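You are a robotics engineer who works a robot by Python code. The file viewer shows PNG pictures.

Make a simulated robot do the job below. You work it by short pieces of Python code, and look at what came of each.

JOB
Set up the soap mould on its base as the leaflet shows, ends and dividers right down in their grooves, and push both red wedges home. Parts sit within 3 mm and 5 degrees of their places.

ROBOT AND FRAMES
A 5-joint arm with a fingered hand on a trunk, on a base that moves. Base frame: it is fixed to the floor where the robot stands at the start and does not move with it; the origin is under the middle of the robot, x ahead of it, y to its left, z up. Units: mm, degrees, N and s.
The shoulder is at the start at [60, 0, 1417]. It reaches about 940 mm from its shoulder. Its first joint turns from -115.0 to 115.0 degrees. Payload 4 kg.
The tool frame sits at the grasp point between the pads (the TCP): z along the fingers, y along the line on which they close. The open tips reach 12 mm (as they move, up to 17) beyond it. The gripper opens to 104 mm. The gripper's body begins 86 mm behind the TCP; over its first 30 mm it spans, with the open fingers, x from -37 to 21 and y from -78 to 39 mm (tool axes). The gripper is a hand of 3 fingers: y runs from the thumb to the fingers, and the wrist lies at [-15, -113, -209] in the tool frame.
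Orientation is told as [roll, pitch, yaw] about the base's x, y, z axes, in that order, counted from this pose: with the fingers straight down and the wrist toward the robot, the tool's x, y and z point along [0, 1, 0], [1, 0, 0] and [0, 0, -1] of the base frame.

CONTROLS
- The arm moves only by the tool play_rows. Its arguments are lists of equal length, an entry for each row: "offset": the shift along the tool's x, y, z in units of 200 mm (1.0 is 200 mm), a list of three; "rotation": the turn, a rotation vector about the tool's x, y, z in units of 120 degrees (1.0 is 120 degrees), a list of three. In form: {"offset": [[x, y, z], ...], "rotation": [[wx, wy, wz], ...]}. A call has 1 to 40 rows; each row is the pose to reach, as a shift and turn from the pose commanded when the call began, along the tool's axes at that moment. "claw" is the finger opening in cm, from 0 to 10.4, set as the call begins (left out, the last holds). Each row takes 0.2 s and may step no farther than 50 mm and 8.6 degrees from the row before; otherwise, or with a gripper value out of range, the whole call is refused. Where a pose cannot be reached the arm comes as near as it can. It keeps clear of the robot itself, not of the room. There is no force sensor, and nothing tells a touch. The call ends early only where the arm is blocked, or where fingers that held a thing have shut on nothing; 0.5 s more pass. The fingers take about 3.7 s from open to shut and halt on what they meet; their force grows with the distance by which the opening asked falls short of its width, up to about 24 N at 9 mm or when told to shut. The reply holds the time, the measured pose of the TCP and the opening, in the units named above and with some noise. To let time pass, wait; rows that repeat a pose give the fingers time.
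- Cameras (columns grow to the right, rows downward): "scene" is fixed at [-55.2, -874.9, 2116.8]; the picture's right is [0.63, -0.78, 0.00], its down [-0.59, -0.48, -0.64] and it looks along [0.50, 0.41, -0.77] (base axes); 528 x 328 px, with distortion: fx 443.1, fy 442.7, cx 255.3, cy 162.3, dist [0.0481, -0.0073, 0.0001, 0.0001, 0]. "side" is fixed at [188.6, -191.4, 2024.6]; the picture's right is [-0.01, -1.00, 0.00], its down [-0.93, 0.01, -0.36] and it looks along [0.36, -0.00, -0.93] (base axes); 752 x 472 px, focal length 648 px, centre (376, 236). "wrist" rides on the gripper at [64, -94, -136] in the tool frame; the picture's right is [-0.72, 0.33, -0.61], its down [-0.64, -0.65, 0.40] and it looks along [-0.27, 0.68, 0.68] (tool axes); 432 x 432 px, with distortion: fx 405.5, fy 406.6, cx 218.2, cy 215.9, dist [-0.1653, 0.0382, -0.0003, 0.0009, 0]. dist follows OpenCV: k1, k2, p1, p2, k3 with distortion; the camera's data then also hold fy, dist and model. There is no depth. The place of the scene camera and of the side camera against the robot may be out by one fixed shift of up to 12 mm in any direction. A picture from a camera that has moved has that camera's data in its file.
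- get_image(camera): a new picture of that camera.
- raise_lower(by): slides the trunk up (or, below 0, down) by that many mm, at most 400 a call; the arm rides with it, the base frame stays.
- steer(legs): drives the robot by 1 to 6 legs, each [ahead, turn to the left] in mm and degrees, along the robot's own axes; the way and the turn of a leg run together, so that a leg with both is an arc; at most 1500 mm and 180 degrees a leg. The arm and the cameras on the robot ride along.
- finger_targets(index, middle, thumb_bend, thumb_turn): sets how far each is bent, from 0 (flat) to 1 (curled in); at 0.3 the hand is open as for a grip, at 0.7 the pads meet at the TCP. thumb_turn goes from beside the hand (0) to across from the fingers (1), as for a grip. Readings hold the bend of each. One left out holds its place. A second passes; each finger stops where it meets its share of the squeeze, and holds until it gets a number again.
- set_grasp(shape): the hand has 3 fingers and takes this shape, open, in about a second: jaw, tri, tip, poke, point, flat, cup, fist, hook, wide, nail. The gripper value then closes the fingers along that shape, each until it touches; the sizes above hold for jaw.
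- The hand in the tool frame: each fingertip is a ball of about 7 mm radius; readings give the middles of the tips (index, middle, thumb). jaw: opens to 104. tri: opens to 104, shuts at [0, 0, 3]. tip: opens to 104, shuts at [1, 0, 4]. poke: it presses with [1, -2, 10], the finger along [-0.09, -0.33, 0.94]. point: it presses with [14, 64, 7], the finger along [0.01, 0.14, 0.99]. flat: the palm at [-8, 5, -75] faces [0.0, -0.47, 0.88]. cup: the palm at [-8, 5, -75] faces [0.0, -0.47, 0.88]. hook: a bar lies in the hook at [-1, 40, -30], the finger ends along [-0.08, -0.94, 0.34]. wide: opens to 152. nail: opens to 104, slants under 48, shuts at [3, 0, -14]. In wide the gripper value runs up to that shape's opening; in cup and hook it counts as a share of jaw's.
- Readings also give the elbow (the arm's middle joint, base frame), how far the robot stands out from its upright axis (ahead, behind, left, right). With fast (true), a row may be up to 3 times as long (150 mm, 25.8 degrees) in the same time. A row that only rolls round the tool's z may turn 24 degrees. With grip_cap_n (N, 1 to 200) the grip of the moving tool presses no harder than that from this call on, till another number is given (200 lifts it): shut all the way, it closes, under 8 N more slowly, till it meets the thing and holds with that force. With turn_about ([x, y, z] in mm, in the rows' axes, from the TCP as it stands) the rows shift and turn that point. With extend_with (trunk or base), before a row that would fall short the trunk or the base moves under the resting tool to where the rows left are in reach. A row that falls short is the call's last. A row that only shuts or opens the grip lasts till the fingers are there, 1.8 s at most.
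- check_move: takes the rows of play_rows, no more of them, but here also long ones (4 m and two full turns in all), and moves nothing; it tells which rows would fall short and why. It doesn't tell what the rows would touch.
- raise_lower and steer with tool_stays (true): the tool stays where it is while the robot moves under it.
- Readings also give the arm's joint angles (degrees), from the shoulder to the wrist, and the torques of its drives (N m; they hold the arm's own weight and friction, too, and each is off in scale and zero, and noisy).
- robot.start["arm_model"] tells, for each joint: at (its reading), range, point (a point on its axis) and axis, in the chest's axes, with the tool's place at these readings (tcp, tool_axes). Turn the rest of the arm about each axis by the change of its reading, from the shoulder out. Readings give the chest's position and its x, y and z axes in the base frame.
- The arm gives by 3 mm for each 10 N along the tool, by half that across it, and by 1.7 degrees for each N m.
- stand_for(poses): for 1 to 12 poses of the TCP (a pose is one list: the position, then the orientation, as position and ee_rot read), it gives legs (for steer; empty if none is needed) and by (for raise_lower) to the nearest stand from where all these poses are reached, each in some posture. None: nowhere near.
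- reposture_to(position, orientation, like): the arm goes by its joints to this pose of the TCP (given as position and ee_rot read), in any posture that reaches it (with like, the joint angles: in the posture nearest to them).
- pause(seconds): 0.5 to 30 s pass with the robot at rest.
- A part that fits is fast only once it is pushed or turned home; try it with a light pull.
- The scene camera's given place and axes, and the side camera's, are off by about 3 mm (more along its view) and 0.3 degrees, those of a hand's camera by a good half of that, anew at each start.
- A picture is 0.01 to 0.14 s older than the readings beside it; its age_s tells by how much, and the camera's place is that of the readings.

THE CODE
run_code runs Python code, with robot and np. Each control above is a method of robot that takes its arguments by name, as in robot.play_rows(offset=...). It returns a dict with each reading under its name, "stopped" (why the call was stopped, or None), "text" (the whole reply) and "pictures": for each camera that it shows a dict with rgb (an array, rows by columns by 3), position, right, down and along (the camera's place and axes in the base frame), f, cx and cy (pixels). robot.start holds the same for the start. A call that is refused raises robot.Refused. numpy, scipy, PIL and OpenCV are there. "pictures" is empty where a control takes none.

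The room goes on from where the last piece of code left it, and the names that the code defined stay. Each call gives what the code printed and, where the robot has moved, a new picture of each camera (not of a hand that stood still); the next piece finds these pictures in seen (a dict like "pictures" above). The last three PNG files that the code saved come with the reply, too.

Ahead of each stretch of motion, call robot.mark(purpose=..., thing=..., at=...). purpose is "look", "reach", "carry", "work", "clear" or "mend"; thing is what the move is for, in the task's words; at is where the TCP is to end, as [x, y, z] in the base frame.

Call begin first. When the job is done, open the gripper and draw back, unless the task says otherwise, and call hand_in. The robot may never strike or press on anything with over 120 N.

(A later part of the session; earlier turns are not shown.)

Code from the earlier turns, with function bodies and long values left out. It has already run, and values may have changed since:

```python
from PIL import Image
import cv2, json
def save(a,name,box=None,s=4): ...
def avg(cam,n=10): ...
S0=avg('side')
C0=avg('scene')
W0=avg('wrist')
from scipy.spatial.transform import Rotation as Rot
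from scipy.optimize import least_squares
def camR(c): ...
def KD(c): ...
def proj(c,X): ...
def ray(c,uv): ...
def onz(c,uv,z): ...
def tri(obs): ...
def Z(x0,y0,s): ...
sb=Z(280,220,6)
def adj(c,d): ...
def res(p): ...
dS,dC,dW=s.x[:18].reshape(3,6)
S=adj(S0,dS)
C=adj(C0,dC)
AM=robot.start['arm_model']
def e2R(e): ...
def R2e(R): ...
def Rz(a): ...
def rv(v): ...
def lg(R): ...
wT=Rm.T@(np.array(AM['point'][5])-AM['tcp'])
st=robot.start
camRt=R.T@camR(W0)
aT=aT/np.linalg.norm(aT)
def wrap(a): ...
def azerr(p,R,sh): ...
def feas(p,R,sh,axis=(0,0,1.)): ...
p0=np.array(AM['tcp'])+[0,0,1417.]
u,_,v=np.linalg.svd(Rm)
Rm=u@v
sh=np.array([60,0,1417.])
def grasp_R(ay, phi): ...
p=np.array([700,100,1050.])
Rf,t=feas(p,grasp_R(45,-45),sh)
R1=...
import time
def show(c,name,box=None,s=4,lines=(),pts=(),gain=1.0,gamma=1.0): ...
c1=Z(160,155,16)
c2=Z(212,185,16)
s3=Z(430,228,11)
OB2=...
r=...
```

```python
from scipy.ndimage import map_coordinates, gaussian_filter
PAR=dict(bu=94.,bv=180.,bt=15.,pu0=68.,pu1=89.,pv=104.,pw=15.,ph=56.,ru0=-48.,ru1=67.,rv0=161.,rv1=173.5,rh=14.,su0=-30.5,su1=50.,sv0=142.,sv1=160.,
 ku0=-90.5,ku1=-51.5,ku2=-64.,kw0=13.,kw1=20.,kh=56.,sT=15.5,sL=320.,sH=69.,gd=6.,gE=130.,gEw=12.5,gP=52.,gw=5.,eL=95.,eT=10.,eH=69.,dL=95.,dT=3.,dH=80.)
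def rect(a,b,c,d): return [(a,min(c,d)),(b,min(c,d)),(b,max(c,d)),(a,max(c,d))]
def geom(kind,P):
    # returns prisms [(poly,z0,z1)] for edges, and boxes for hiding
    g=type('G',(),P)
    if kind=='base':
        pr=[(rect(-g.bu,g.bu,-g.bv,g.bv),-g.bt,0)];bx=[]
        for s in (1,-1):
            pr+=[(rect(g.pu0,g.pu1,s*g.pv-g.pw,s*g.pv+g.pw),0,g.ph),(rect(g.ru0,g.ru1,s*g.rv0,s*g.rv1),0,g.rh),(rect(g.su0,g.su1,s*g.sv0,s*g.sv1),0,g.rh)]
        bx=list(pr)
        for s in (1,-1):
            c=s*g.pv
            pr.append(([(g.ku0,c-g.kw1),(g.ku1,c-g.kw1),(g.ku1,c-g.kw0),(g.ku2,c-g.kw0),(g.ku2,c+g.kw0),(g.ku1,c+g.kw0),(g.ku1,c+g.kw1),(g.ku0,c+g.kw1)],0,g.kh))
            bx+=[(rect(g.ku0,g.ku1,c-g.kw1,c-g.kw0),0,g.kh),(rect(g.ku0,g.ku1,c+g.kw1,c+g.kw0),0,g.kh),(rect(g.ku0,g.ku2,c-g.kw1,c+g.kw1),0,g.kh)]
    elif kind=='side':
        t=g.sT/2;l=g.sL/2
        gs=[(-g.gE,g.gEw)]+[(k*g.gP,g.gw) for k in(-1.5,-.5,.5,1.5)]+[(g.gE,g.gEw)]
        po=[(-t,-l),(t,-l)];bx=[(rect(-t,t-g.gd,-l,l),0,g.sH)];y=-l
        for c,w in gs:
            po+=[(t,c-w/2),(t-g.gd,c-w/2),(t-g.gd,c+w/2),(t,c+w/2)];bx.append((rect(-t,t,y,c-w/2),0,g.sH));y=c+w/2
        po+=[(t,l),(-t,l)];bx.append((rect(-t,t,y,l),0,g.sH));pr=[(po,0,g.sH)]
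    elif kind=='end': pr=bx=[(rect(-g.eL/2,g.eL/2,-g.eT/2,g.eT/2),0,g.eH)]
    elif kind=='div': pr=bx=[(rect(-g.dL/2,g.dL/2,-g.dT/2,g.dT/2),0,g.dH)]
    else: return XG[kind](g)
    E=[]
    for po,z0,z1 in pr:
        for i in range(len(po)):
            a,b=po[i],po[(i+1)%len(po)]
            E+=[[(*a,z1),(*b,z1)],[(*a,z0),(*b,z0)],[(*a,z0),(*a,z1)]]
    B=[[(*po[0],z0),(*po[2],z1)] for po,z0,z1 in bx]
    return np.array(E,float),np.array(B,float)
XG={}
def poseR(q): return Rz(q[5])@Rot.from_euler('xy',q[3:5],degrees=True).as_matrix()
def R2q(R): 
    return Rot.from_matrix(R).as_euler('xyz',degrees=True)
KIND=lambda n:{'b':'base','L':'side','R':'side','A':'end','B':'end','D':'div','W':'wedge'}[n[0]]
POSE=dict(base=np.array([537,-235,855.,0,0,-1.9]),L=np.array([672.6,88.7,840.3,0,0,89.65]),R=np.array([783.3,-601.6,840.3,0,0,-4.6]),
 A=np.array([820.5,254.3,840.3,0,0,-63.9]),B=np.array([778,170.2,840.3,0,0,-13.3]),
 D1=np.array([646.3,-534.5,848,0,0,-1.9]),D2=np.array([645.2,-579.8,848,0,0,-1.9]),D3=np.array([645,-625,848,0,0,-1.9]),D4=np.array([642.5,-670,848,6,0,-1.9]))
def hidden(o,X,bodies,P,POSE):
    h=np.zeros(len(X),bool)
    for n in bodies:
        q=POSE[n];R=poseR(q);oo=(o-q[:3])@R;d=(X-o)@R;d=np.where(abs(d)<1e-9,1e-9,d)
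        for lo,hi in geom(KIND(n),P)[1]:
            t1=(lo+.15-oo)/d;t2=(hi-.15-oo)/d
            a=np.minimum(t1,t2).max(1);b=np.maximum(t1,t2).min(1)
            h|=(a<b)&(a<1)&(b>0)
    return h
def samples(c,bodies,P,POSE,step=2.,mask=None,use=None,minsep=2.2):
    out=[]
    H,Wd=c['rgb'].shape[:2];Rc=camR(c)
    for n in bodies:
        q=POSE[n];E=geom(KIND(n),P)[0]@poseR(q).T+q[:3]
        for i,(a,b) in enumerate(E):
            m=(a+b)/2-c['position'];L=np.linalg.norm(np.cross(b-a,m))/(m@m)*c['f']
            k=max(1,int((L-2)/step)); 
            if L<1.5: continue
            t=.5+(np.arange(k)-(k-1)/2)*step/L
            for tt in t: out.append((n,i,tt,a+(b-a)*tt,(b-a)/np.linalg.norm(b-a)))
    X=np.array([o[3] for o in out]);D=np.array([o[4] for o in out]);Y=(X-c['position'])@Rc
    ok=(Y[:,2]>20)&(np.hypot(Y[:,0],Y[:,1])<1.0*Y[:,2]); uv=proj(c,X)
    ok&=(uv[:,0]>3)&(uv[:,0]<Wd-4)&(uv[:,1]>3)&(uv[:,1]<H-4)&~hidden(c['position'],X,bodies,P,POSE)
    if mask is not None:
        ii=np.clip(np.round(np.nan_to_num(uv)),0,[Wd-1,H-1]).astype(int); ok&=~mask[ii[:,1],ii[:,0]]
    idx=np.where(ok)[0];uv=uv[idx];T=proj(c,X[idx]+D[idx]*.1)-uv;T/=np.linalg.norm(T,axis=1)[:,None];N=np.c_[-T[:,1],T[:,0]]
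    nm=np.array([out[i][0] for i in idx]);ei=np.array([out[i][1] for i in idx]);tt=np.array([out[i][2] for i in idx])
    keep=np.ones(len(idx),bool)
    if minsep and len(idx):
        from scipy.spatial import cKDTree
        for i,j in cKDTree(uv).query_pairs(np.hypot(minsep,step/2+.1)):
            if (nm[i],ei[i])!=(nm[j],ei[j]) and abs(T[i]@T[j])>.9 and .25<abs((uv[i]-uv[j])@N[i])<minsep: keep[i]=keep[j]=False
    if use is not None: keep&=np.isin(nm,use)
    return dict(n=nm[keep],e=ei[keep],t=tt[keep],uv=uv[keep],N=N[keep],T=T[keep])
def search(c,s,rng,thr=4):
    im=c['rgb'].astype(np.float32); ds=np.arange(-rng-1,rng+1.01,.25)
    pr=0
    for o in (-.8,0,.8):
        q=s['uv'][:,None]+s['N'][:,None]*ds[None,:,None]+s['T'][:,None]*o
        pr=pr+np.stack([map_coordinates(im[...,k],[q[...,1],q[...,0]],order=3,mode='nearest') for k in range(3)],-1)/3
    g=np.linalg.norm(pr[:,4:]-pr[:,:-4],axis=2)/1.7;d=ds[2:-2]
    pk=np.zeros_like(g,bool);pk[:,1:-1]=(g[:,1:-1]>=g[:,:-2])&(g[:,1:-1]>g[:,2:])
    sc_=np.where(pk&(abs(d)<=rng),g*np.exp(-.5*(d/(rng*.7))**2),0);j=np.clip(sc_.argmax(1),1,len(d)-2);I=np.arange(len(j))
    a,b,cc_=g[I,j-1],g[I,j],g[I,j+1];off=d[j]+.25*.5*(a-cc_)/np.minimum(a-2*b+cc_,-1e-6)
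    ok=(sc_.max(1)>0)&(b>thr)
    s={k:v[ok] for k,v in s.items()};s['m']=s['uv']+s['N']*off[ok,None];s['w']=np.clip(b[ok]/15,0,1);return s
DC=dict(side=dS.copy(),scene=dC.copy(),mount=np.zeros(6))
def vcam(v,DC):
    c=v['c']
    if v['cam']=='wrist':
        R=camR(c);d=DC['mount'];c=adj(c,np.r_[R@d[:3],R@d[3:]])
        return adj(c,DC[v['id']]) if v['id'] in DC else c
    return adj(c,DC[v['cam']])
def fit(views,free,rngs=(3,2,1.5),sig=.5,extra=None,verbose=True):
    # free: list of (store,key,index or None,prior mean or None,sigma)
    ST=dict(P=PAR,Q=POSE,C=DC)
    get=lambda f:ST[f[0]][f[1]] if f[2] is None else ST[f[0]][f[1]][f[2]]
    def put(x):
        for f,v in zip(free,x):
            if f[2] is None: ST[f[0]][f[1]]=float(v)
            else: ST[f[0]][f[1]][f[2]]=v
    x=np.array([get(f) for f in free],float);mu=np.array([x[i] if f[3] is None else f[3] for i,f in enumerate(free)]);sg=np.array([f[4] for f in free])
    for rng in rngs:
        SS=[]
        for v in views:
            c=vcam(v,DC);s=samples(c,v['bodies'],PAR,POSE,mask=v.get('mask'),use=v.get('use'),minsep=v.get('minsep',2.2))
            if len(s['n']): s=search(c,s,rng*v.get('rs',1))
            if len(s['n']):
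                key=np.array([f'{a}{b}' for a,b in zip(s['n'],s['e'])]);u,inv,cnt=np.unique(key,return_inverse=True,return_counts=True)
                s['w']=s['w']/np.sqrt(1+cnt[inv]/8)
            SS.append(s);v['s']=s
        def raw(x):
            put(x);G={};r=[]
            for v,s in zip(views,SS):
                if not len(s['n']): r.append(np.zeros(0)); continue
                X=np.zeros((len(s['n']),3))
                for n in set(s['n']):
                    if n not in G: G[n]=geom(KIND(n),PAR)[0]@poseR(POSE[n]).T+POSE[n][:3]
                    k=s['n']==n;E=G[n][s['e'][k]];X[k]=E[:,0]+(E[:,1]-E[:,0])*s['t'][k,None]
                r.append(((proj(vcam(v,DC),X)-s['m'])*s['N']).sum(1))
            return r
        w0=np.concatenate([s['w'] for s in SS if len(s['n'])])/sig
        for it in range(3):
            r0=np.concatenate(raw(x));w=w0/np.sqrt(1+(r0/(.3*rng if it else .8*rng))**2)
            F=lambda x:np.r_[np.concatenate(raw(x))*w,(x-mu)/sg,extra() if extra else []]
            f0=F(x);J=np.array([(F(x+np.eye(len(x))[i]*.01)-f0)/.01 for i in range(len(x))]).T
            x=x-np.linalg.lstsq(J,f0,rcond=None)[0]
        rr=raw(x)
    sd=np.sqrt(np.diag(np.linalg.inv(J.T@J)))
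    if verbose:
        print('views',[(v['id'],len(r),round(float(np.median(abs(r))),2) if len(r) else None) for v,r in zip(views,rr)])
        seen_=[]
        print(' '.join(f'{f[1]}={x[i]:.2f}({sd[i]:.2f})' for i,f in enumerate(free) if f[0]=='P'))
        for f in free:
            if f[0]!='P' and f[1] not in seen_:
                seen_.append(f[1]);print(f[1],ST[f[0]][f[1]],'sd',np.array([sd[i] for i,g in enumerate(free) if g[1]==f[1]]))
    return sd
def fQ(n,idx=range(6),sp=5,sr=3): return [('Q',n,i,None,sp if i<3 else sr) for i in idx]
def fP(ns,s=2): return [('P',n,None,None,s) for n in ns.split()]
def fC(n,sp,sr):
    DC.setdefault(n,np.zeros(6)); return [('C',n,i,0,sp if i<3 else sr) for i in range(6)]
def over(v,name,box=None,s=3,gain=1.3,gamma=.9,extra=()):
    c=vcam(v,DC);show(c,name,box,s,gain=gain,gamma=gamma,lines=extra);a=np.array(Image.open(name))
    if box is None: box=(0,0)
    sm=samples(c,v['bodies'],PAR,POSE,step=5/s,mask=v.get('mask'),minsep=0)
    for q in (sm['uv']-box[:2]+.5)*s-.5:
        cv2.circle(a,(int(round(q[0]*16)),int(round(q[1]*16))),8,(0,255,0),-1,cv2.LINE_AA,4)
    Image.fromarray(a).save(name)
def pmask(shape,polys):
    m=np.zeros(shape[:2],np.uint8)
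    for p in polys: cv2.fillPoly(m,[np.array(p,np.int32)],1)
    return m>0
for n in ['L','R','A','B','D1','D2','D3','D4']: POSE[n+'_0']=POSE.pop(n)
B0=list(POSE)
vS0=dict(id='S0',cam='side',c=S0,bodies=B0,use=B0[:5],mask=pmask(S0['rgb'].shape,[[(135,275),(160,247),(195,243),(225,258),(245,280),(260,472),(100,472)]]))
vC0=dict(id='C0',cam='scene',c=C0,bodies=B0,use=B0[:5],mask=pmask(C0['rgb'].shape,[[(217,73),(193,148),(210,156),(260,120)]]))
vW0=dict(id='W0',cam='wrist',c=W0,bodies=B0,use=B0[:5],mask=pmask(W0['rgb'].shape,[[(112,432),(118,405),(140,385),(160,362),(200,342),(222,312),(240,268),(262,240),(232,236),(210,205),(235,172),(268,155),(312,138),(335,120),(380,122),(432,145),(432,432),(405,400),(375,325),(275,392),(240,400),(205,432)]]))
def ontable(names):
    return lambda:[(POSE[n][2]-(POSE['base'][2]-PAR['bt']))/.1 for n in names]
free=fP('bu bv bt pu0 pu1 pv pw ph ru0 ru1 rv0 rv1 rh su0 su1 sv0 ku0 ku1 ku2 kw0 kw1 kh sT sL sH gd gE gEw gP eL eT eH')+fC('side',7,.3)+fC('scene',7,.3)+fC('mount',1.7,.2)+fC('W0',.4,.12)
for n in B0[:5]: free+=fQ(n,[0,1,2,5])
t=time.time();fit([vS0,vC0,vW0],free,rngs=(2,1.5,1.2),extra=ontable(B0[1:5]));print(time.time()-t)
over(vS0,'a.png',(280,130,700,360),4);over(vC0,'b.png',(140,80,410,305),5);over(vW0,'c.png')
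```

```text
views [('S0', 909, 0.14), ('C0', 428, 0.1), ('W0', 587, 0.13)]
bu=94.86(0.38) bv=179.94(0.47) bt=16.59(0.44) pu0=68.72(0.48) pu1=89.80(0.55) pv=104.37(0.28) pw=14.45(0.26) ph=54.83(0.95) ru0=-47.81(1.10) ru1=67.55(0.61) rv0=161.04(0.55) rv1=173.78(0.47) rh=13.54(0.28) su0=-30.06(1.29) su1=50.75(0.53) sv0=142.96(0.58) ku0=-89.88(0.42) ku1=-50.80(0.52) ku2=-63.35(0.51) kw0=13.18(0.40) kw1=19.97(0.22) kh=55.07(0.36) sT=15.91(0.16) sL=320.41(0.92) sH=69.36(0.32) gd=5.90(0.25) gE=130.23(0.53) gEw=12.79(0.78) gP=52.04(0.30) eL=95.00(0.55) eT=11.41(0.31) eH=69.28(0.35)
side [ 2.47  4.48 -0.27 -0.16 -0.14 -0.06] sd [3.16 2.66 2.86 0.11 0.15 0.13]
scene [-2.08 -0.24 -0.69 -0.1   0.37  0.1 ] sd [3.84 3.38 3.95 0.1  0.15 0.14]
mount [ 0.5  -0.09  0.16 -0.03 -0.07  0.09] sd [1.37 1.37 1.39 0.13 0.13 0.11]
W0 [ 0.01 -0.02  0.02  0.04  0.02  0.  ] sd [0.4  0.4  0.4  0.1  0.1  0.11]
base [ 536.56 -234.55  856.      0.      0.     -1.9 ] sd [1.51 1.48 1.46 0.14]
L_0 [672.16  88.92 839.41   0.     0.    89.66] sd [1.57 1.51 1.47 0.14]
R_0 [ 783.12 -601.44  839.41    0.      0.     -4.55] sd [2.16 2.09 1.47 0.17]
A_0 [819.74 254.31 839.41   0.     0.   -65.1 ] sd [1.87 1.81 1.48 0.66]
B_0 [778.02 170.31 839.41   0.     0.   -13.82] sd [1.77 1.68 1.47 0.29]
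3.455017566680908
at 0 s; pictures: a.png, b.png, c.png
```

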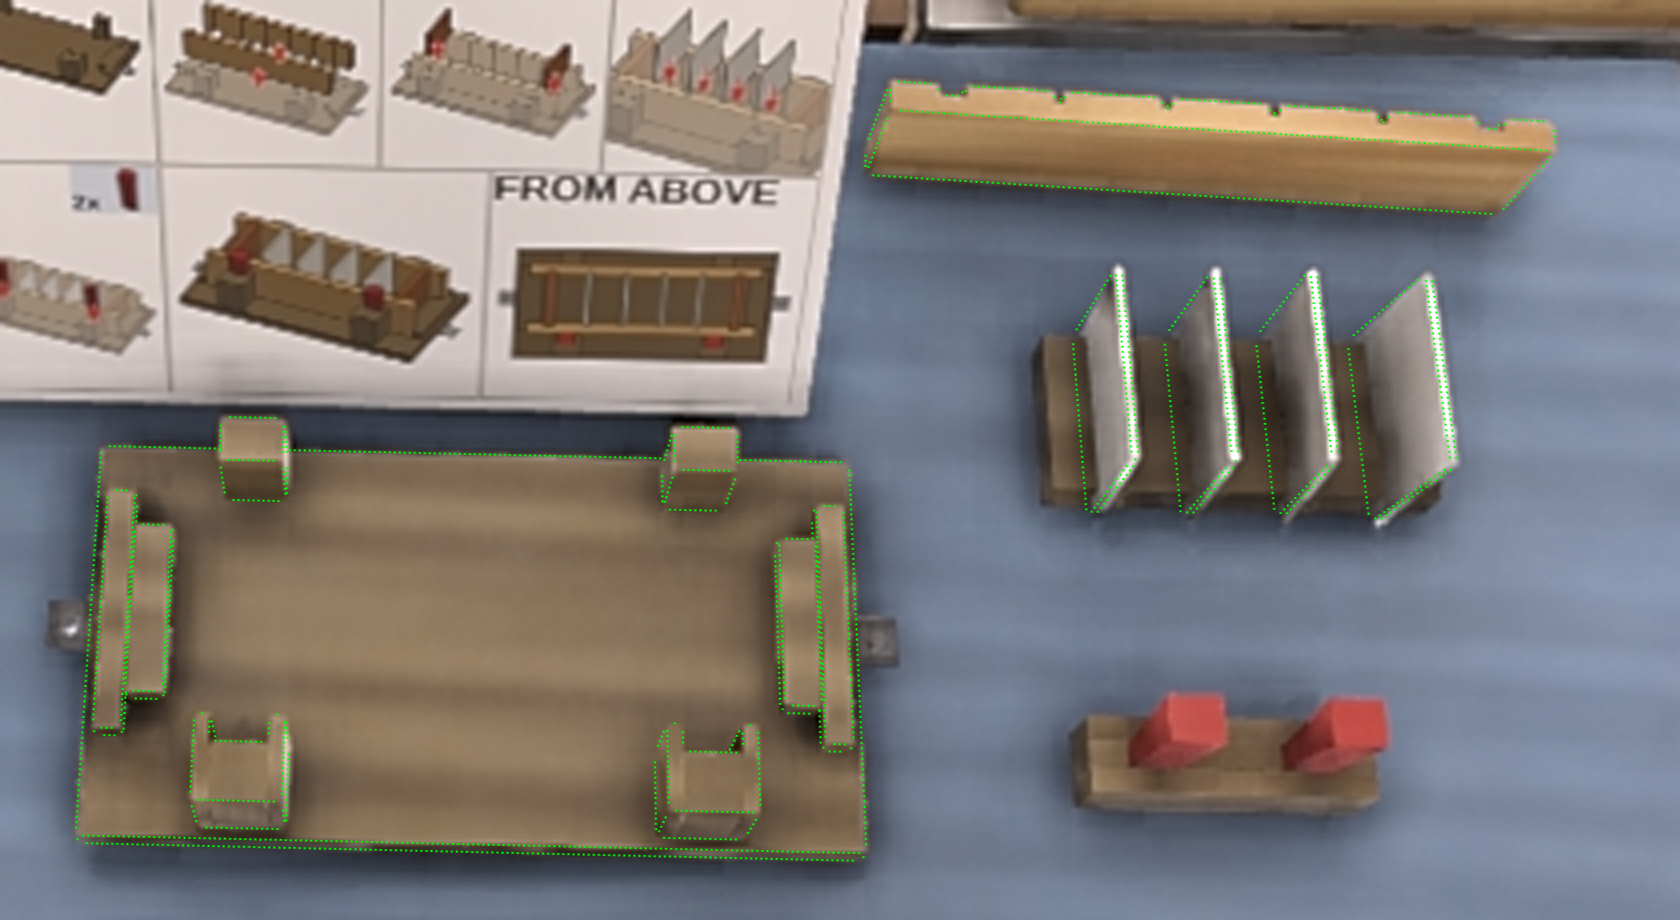

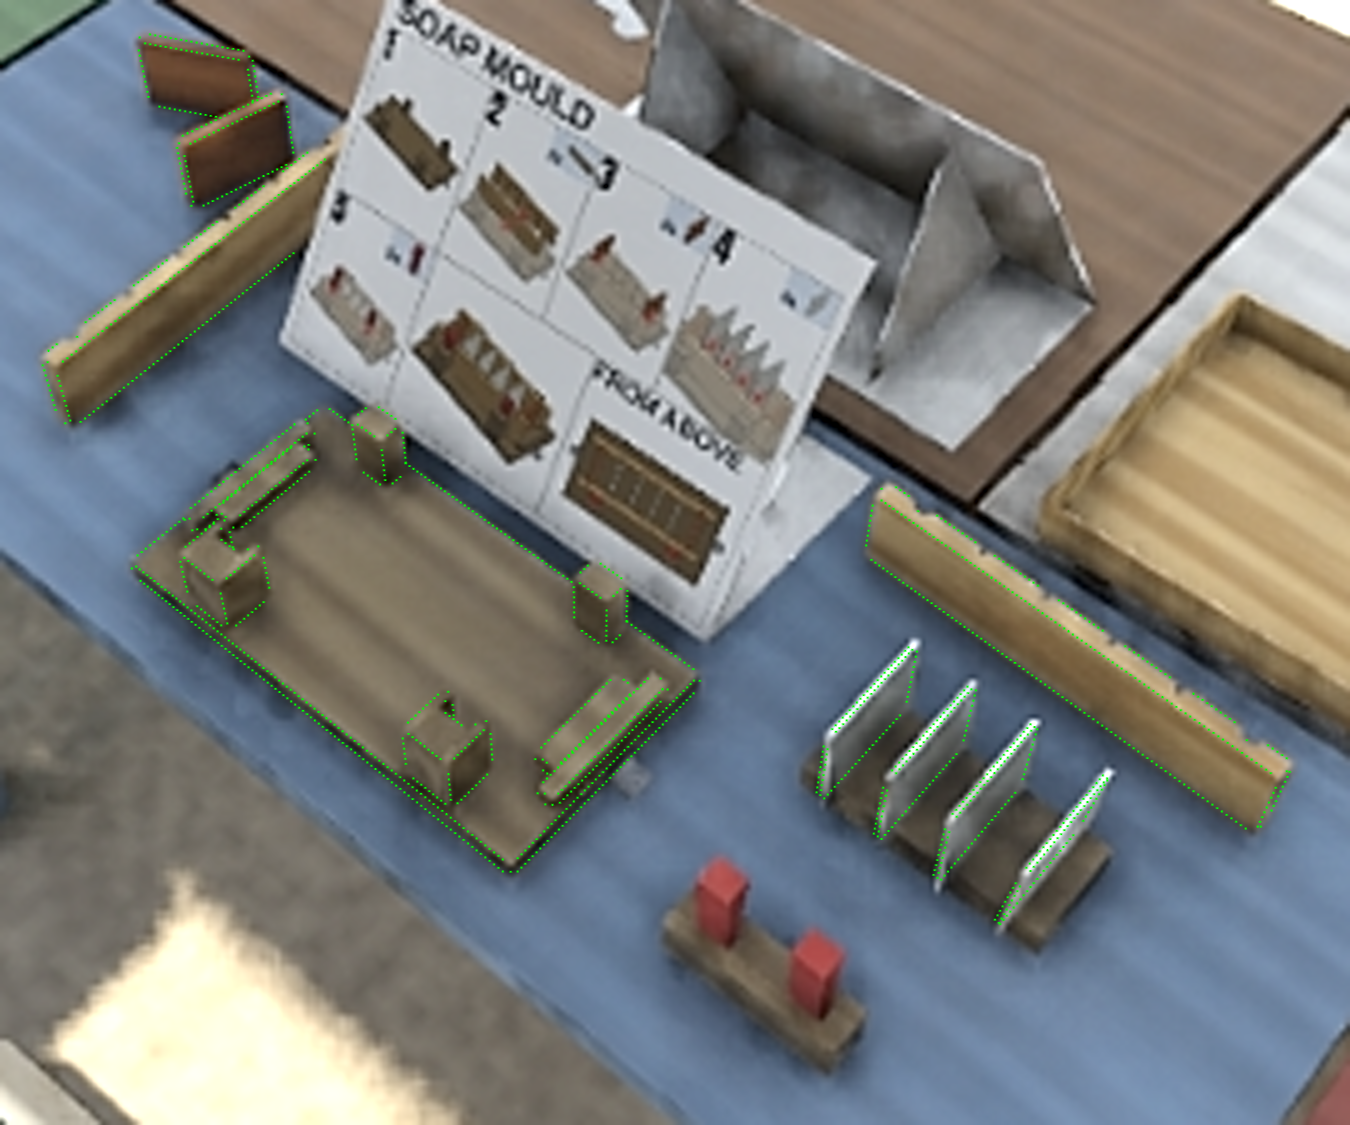

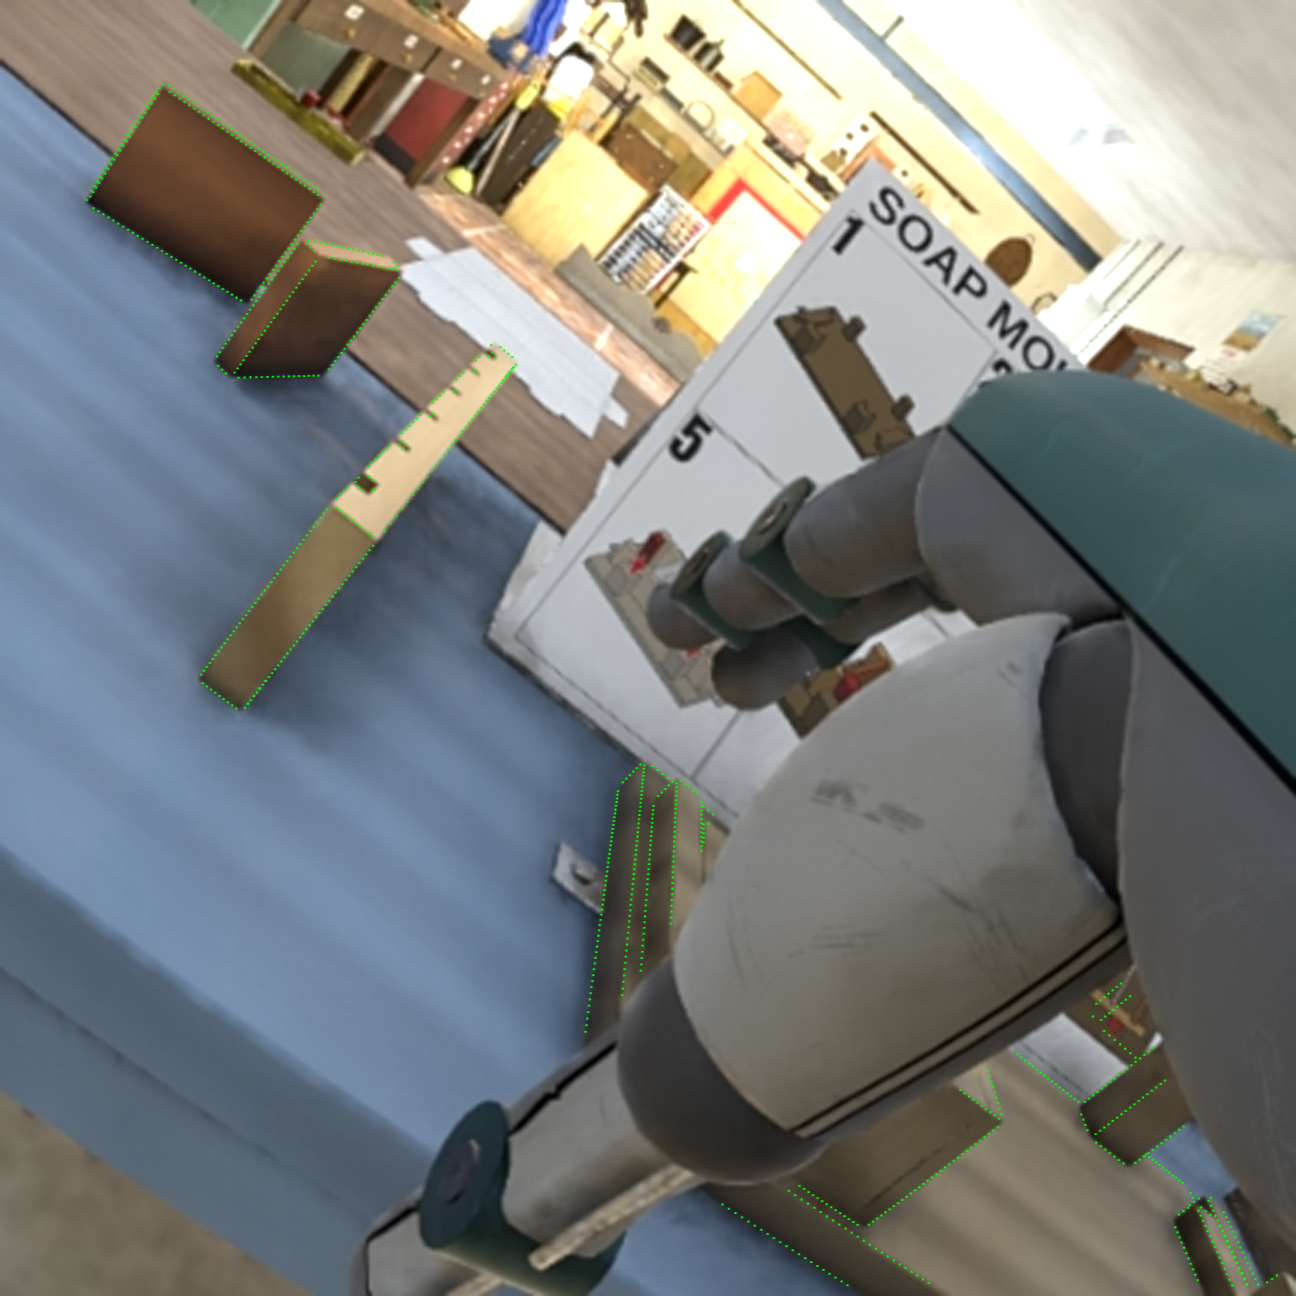

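```python
ex=aT/np.linalg.norm(aT); ey=np.array([1.,0,0])-ex*ex[0]; ey/=np.linalg.norm(ey); Rt=np.array([ex,ey,np.cross(ex,ey)])
def ang(R):
    r,b,a=Rot.from_matrix(R@Rt.T).as_euler('xyz',degrees=True); return a,b,r   # azimuth, pitch below level, roll
def mk(a,b,r): return Rot.from_euler('xyz',[r,b,a],degrees=True).as_matrix()@Rt
def solve5(p,b,r,sh):
    d=-(mk(0,b,r)@wT)[1]; v=p[:2]-sh[:2]
    return mk(np.degrees(np.arctan2(v[1],v[0])-np.arcsin(d/np.linalg.norm(v))),b,r)
def joints(p,R,sh,hd):
    a,b,r=ang(R);w=p+R@wT-sh;h=np.hypot(*w[:2]);D=np.hypot(h,w[2]);l1,l2=341.4,356.6
    e=np.degrees(np.arccos(np.clip((D*D-l1*l1-l2*l2)/(2*l1*l2),-1,1)))
    up=np.degrees(np.arctan2(-w[2],h))-np.degrees(np.arctan2(l2*np.sin(np.radians(e)),l1+l2*np.cos(np.radians(e))))
    j2=up+83.7;j3=e+12.3
    return np.array([wrap(hd-a),j2,j3,b+90-j2-j3,r,D])
FK='fingertips at the last pose, as now bent (base frame)'
LAST=dict(robot.start)
def cmdpose():
    rg=np.random.default_rng(0);O=[];Y=[]
    for k in range(10):
        o=rg.normal(size=3);o*=(3500 if k<6 else 5)/np.linalg.norm(o)
        r=robot.check_move(offset=[list(o/200)],rotation=[[0,0,0]])
        for t,y in zip(LAST['fingertips'],r[FK]): O.append(o+t);Y.append(y)
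    O=np.array(O);Y=np.array(Y);R=Rot.align_vectors(Y-Y.mean(0),O-O.mean(0))[0].as_matrix();p=Y.mean(0)-R@O.mean(0)
    return p,R
t=time.time();pc,Rc=cmdpose();print(time.time()-t,pc,R2e(Rc),ang(Rc),azerr(pc,Rc,sh),joints(pc,Rc,sh,0))
print(lg(Rc.T@Rm), Rc.T@np.array(AM['axis'][6]))
for z in (150,250):
    print(z,[onz(vcam(vC0,DC),np.array(uv)/3,z)[:2].round() for uv in [(425,868),(495,935),(310,858),(235,882),(175,935),(505,984)]],[onz(vcam(vS0,DC),uv,z)[:2].round() for uv in [(280,455),(328,455),(365,470)]])
```

```text
Traceback (most recent call last):
  File "code11", line 25, in <module>
    t=time.time();pc,Rc=cmdpose();print(time.time()-t,pc,R2e(Rc),ang(Rc),azerr(pc,Rc,sh),joints(pc,Rc,sh,0))
                        ~~~~~~~^^
  File "code11", line 21, in cmdpose
    r=robot.check_move(offset=[list(o/200)],rotation=[[0,0,0]])
Refused: 16.830864375611625 is not a number from -7.5 to 7.5
at 0 s; pictures: none, as the robot has not moved
```

```python
def cmdpose(n=12):
    rg=np.random.default_rng(0);O=[];Y=[]
    for k in range(n):
        o=rg.normal(size=3);o*=1490/abs(o).max()
        r=robot.check_move(offset=[list(o/200)],rotation=[[0,0,0]])
        for t,y in zip(LAST['fingertips'],r[FK]): O.append(o+t);Y.append(y)
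    O=np.array(O);Y=np.array(Y);R=Rot.align_vectors(Y-Y.mean(0),O-O.mean(0))[0].as_matrix();p=Y.mean(0)-R@O.mean(0)
    return p,R
t=time.time();pc,Rc=cmdpose();print(time.time()-t,pc,R2e(Rc),ang(Rc),azerr(pc,Rc,sh),joints(pc,Rc,sh,0))
print(lg(Rc.T@Rm), Rc.T@np.array(AM['axis'][6]))
for z in (150,250):
    print(z,[onz(vcam(vC0,DC),np.array(uv)/3,z)[:2].round() for uv in [(425,868),(495,935),(310,858),(235,882),(175,935),(505,984)]],[onz(vcam(vS0,DC),uv,z)[:2].round() for uv in [(280,455),(328,455),(365,470)]])
```

```text
10.23319149017334 [343.97  28.23 955.38] [  3.27 -28.14  -0.66] (np.float64(2.211190133065872), np.float64(24.785775910714808), np.float64(3.1723858683461654)) 0.16482853854711266 [  -2.21   96.39  133.56 -115.17    3.17  342.57]
[-0.  0. -0.] [0.  0.6 0.8]
150 [array([277.,  86.]), array([273., -75.]), array([177., 237.]), array([ 81., 294.]), array([-24., 295.]), array([ 232., -140.])] [array([280.,  70.]), array([278., -61.]), array([ 239., -163.])]
250 [array([260.,  37.]), array([ 256., -116.]), array([165., 180.]), array([ 74., 235.]), array([-25., 236.]), array([ 218., -177.])] [array([275.,  56.]), array([274., -68.]), array([ 236., -164.])]
at 0 s; pictures: scene, wrist, side
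```

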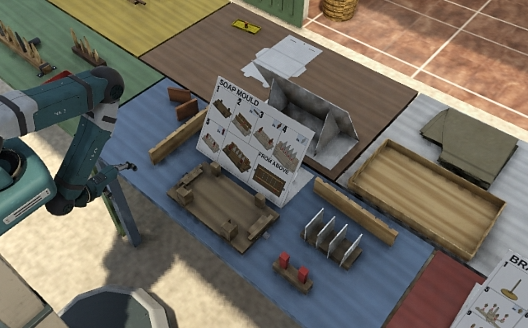

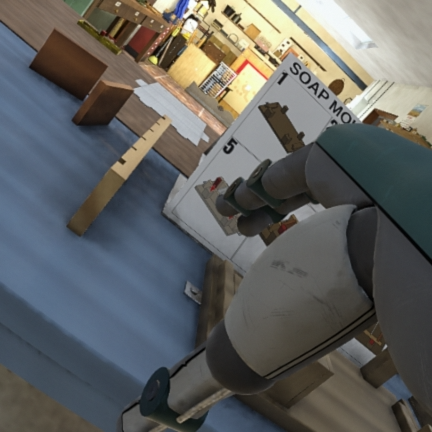

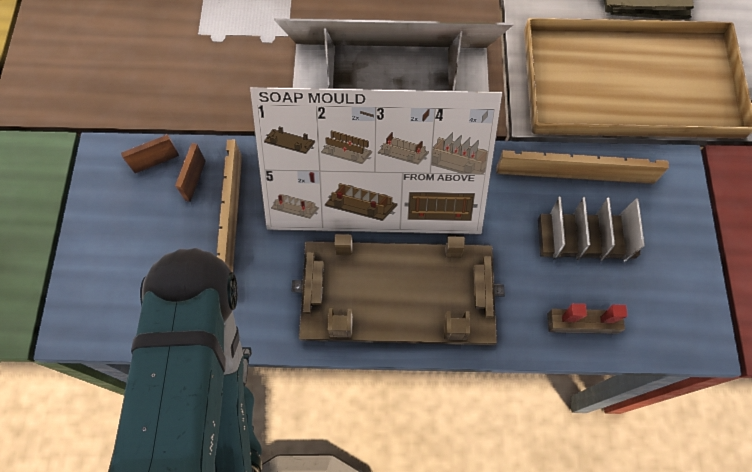

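```python
def rep(r):
    global LAST
    LAST=r
    print('t',r['time'],'stop',r['stopped'],'pos',r['position'],'rot',r['ee_rot'],'grip',r['grip_width'],'base',r['robot x, y, heading'],'chest',r['chest position'],'hd %.2f'%heading(r))
    print('  j',r['joint angles'],'tq',r['joint torques'],'tips',r['fingertips'])
    return r
def heading(r): a=r['chest axes'][0]; return np.degrees(np.arctan2(a[1],a[0]))
def shoulder(r): return np.array(r['chest position'])+60*np.array(r['chest axes'][0])
def u2(a): return np.array([np.cos(np.radians(a)),np.sin(np.radians(a))])
def station(p,R,c0,along,hd):
    # how far along the line c0+t*u(along) the robot's middle must stand, with heading hd
    w=(p+R@wT)[:2];a=ang(R)[0]
    t,d=np.linalg.solve(np.c_[u2(along),u2(a)],w-np.array(c0[:2])-60*u2(hd)); return t,d
qL=POSE['L_0'];pL=np.r_[qL[:2],839.7+70-19];RL=grasp_R(qL[5]-180,42)
t,d=station(pL,RL,[60,0],90,55);print(t,d,joints(pL,RL,np.r_[np.array([60,t])+60*u2(55),1190],55))
th=np.degrees(np.arctan2(t,60))
robot.mark(purpose='reach',thing='left side board',at=list(pL))
r=rep(robot.steer(legs=[[0,th]])); print(r['text'])
```

```text
641.0722776260885 647.7706975529859 [103.74  79.2   47.25  -0.04  56.24 665.8 ]
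t 4.0 stop None pos [-4.2, 345.2, 955.7] rot [3.2, -28.2, 85.5] grip 104.0 base [-2.2, -0.5, 86.0] chest [-0.5, 0.4, 1417.2] hd 86.14
  j [-2.2, 96.4, 0.0, 133.5, 0.0, -115.1, 3.2] tq [-0.15, -13.5, 0.13, 3.82, -0.06, -0.91, 0.09] tips [[6.4, 58.6, 2.6], [-11.5, 58.9, 3.9], [-0.1, -59.0, 2.1]]
time: 4.0
position: [-4.2, 345.2, 955.7]
ee_rot: [3.2, -28.2, 85.5]
grip_width: 104.0
shape: jaw
bend: [0.3, 0.3, 0.3, 0.97]
fingertips: [[6.4, 58.6, 2.6], [-11.5, 58.9, 3.9], [-0.1, -59.0, 2.1]]
joint angles: [-2.2, 96.4, 0.0, 133.5, 0.0, -115.1, 3.2]
joint torques: [-0.15, -13.5, 0.13, 3.82, -0.06, -0.91, 0.09]
elbow: [16.0, 393.6, 1344.7]
trunk travel left (down, up): [-930.0, 60.0]
robot x, y, heading: [-2.2, -0.5, 86.0]
stands out: [465.0, 286.0, 326.0, 326.0]
chest position: [-0.5, 0.4, 1417.2]
chest axes: [[0.0673, 0.9977, 0.0], [-0.9977, 0.0673, -0.0001], [-0.0001, 0.0, 1.0]]
at 4 s; pictures: scene, wrist, side
```

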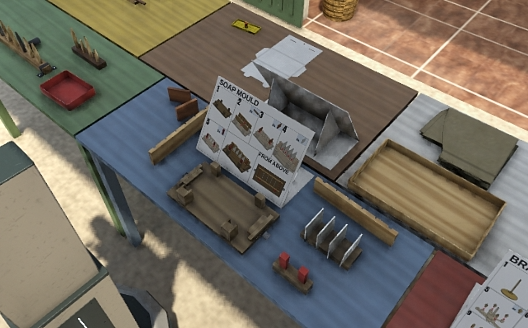

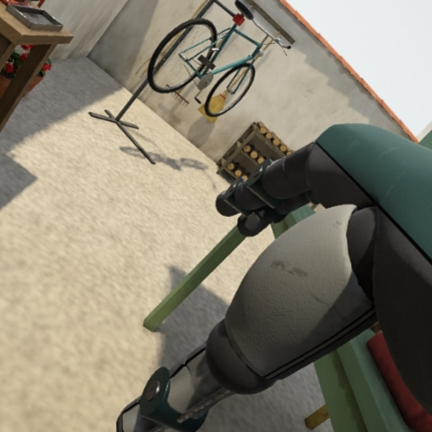

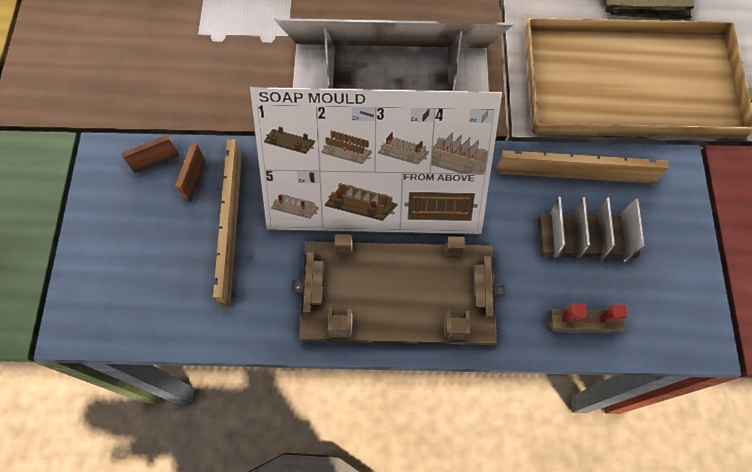

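```python
S1=avg('side');C1=avg('scene')
vS1=dict(id='S1',cam='side',c=S1,bodies=B0,use=B0[:5])
c0=np.array(LAST['chest position']);h=heading(LAST)
t,d=station(pL,RL,c0,h,53);print(t,d,joints(pL,RL,np.r_[c0[:2]+t*u2(h)+60*u2(53),1190],53))
RL=grasp_R(qL[5]-180,43)
t,d=station(pL,RL,c0,h,55);print(t,d,joints(pL,RL,np.r_[c0[:2]+t*u2(h)+60*u2(55),1190],55))
r=rep(robot.steer(legs=[[t,0],[0,55-h]]))
pc,Rc=cmdpose();print(pc,ang(Rc),azerr(pc,Rc,shoulder(r)), ang(e2R(r['ee_rot'])))
print(azerr(pL,RL,shoulder(r)))
```

```text
659.8103723215568 669.6031123736345 [101.74  86.26  32.62   7.53  56.24 687.06]
648.9595719538182 662.3498185717262 [103.19  83.89  37.94   3.9   57.16 680.6 ]
t 9.4 stop None pos [235.8, 931.7, 953.6] rot [3.2, -28.1, 52.4] grip 104.0 base [48.2, 644.2, 52.9] chest [51.9, 640.8, 1417.3] hd 53.04
  j [-2.2, 96.4, 0.0, 133.5, 0.0, -115.1, 3.1] tq [-0.39, -13.78, -0.12, 3.93, -0.09, -0.9, 0.05] tips [[6.4, 58.6, 2.6], [-11.5, 58.9, 3.9], [-0.1, -59.0, 2.1]]
[235.58 932.59 954.96] (np.float64(55.18878372001523), np.float64(24.797571271825568), np.float64(3.1344750315857866)) 0.69565296140226 (np.float64(55.2152323224704), np.float64(24.830096110196173), np.float64(3.1100916276666632))
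-0.1955161458607506
at 9 s; pictures: scene, wrist, side
```

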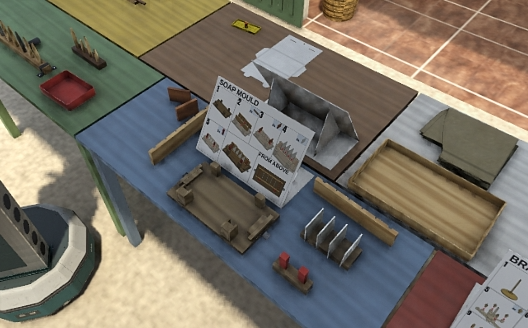

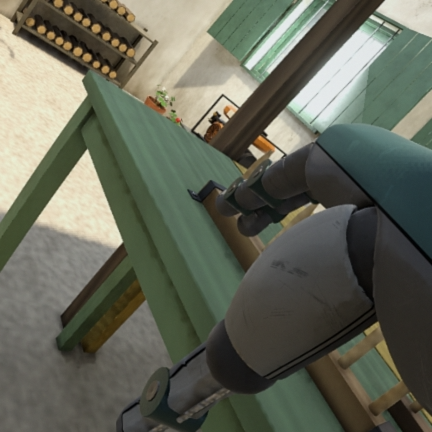

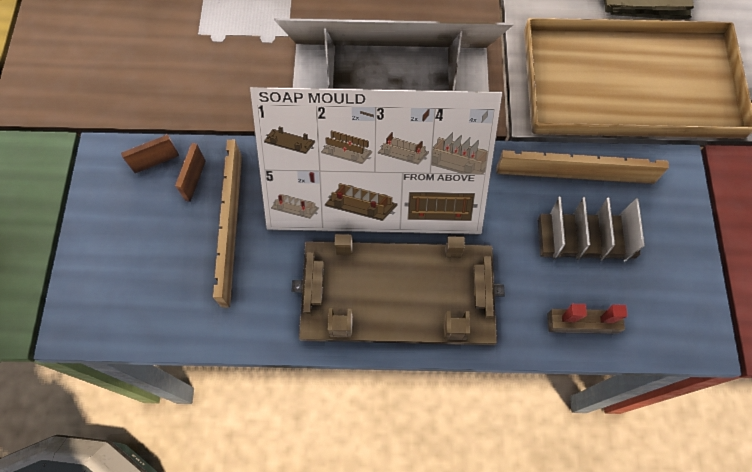

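```python
CMD=[pc,Rc]; SH=shoulder(LAST); HD=heading(LAST)
def resync():
    global SH,HD
    CMD[:]=cmdpose(); SH=shoulder(LAST); HD=heading(LAST)
    print('cmd',CMD[0],np.array(ang(CMD[1])),'azerr %.2f'%azerr(*CMD,SH))
def plan(wps,step=40,astep=7.5,cyl=False,blend=25,ramp=2.0):
    # wps: list of (p,R); returns feasible poses, one per row
    V=[]
    for p,R in [tuple(CMD)]+list(wps):
        a,b,r=ang(R);p=np.array(p,float)
        if cyl:
            v=p-SH;p=np.array([np.hypot(*v[:2]),np.radians(wrap(np.degrees(np.arctan2(v[1],v[0]))-HD))*600,p[2]])
        V.append(np.r_[p,b*5,r*5])
    V=np.array(V);pts=[V[0]]
    for i in range(1,len(V)-1):
        d0=V[i-1]-V[i];d1=V[i+1]-V[i];n0=np.linalg.norm(d0)+1e-9;n1=np.linalg.norm(d1)+1e-9
        a=V[i]+d0*min(blend/n0,.5);b=V[i]+d1*min(blend/n1,.5)
        pts+=list(np.linspace(pts[-1],a,25)[1:])+[(1-t)**2*a+2*t*(1-t)*V[i]+t*t*b for t in np.linspace(0,1,10)[1:]]
    pts=np.array(pts+list(np.linspace(pts[-1],V[-1],25)[1:]))
    def pose(v):
        p=v[:3].copy()
        if cyl: p=np.r_[SH[:2]+v[0]*u2(np.degrees(v[1]/600)+HD),v[2]]
        return p,solve5(p,v[3]/5,v[4]/5,SH)
    ps=[pose(v) for v in pts]
    cost=np.r_[0,np.cumsum([max(np.linalg.norm(a[0]-b[0])/step,np.linalg.norm(lg(a[1].T@b[1]))/astep)+1e-9 for a,b in zip(ps,ps[1:])])]
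    n=1
    while True:
        k=np.arange(n);w=np.minimum(1,np.minimum(k+1,n-k)/(ramp+1))
        if w.sum()>=cost[-1]: break
        n+=1
    s=np.cumsum(w)/w.sum()*cost[-1]
    return [pose(np.array([np.interp(x,cost,pts[:,j]) for j in range(5)])) for x in s]
def rows(ps): return dict(offset=[list(map(float,CMD[1].T@(p-CMD[0])/200)) for p,R in ps],rotation=[list(map(float,lg(CMD[1].T@R)/120)) for p,R in ps])
def chk(ps):
    J=np.array([joints(p,R,SH,HD) for p,R in ps]);print(len(ps),'rows; joints min',J.min(0),'max',J.max(0))
    t=robot.check_move(**rows(ps))['text'].split('\n')[0];print(t);return 'every row' in t
def play(ps,**k):
    r=robot.play_rows(**rows(ps),**k);rep(r)
    if r['stopped'] or 'short' in r['text']: print(r['text']);resync()
    else: CMD[:]=ps[-1]
    print('  err',np.array(r['position'])-CMD[0],lg(e2R(r['ee_rot'])@CMD[1].T))
    return r
RL,dl=feas(pL,RL,SH,axis=RL[:,1]);print(dl)
ps=plan([(pL+[0,0,60+227],RL)],step=47,astep=8.2,cyl=True)
if chk(ps):
    play(ps,claw=5.0)
    r=rep(robot.raise_lower(by=-227));resync()
```

```text
-0.2793805832301461
28 rows; joints min [  -0.37   57.93   51.88 -113.15    4.16  339.34] max [101.38  94.39 134.17   2.17  56.91 656.79]
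every row is in reach
t 15.4 stop None pos [672.8, 90.6, 1176.5] rot [42.6, 0.1, -90.3] grip 49.7 base [48.2, 644.2, 53.0] chest [51.9, 640.5, 1417.3] hd 53.06
  j [101.3, 72.1, 0.0, 51.6, 0.0, 2.4, 56.8] tq [-0.31, -25.15, 0.11, -7.29, -0.04, -0.93, 0.01] tips [[5.3, 31.7, 3.7], [-10.4, 31.8, 4.0], [0.9, -34.3, 2.0]]
  err [ 0.64  1.68 -1.2 ] [0.1  0.12 0.04]
t 18.9 stop None pos [673.0, 90.3, 949.7] rot [42.6, 0.0, -90.1] grip 49.7 base [48.2, 644.2, 53.0] chest [50.9, 640.0, 1191.2] hd 53.06
  j [101.3, 72.2, 0.0, 51.5, 0.0, 2.3, 56.8] tq [-0.33, -24.6, -0.33, -7.93, -0.08, -0.95, 0.04] tips [[5.3, 31.7, 3.7], [-10.4, 31.8, 4.0], [0.9, -34.3, 2.0]]
cmd [672.58  89.22 948.87] [-48.22  35.93  56.98] azerr 0.00
at 19 s; pictures: scene, wrist, side
```

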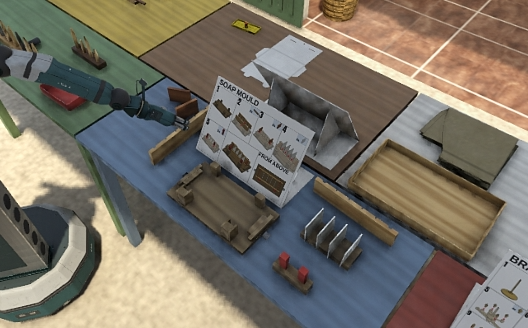

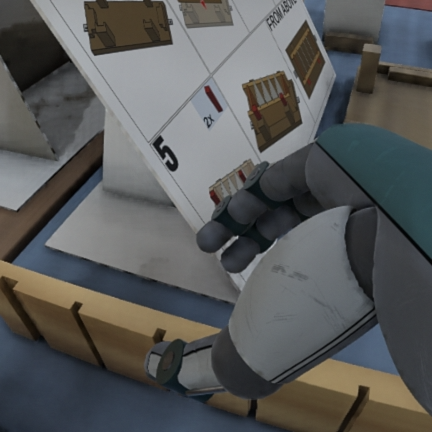

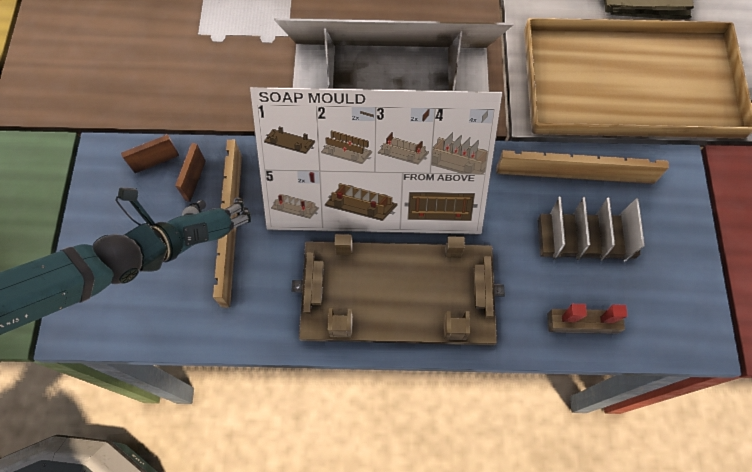

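```python
W1=avg('wrist')
R=e2R(LAST['ee_rot']);print(R.T@(W1['position']-LAST['position']),lg(camRt.T@R.T@camR(W1)))
print(CMD[1].T@(W1['position']-CMD[0]),lg(camRt.T@CMD[1].T@camR(W1)))
HM=pmask((432,432),[[(140,365),(148,345),(175,335),(195,335),(220,326),(238,278),(225,272),(215,257),(195,250),(192,230),(212,212),(218,198),(240,178),(255,158),(275,158),(312,138),(335,120),(380,122),(432,145),(432,432),(405,400),(375,325),(275,392),(250,403),(222,398),(205,406),(160,394),(145,382)]])
vW1=dict(id='W1',cam='wrist',c=W1,bodies=B0,use=B0[:5],mask=HM,rs=3)
fit([vW1],fC('W1',2,.3),rngs=(3,2,1))
over(vW1,'a.png');show(W1,'b.png',(150,0,350,215),6,gain=1.4);show(seen['side'],'c.png',(100,160,270,300),7,gain=1.4)
```

```text
[  62.64  -93.82 -137.21] [-0.12 -0.19  0.05]
[  63.65  -94.87 -137.49] [-0.14 -0.19 -0.18]
views [('W1', 742, 0.15)]

W1 [ 1.3   0.83  0.14  0.05  0.04 -0.01] sd [0.29 0.08 0.19 0.03 0.07 0.02]
at 19 s; pictures: a.png, b.png, c.png
```

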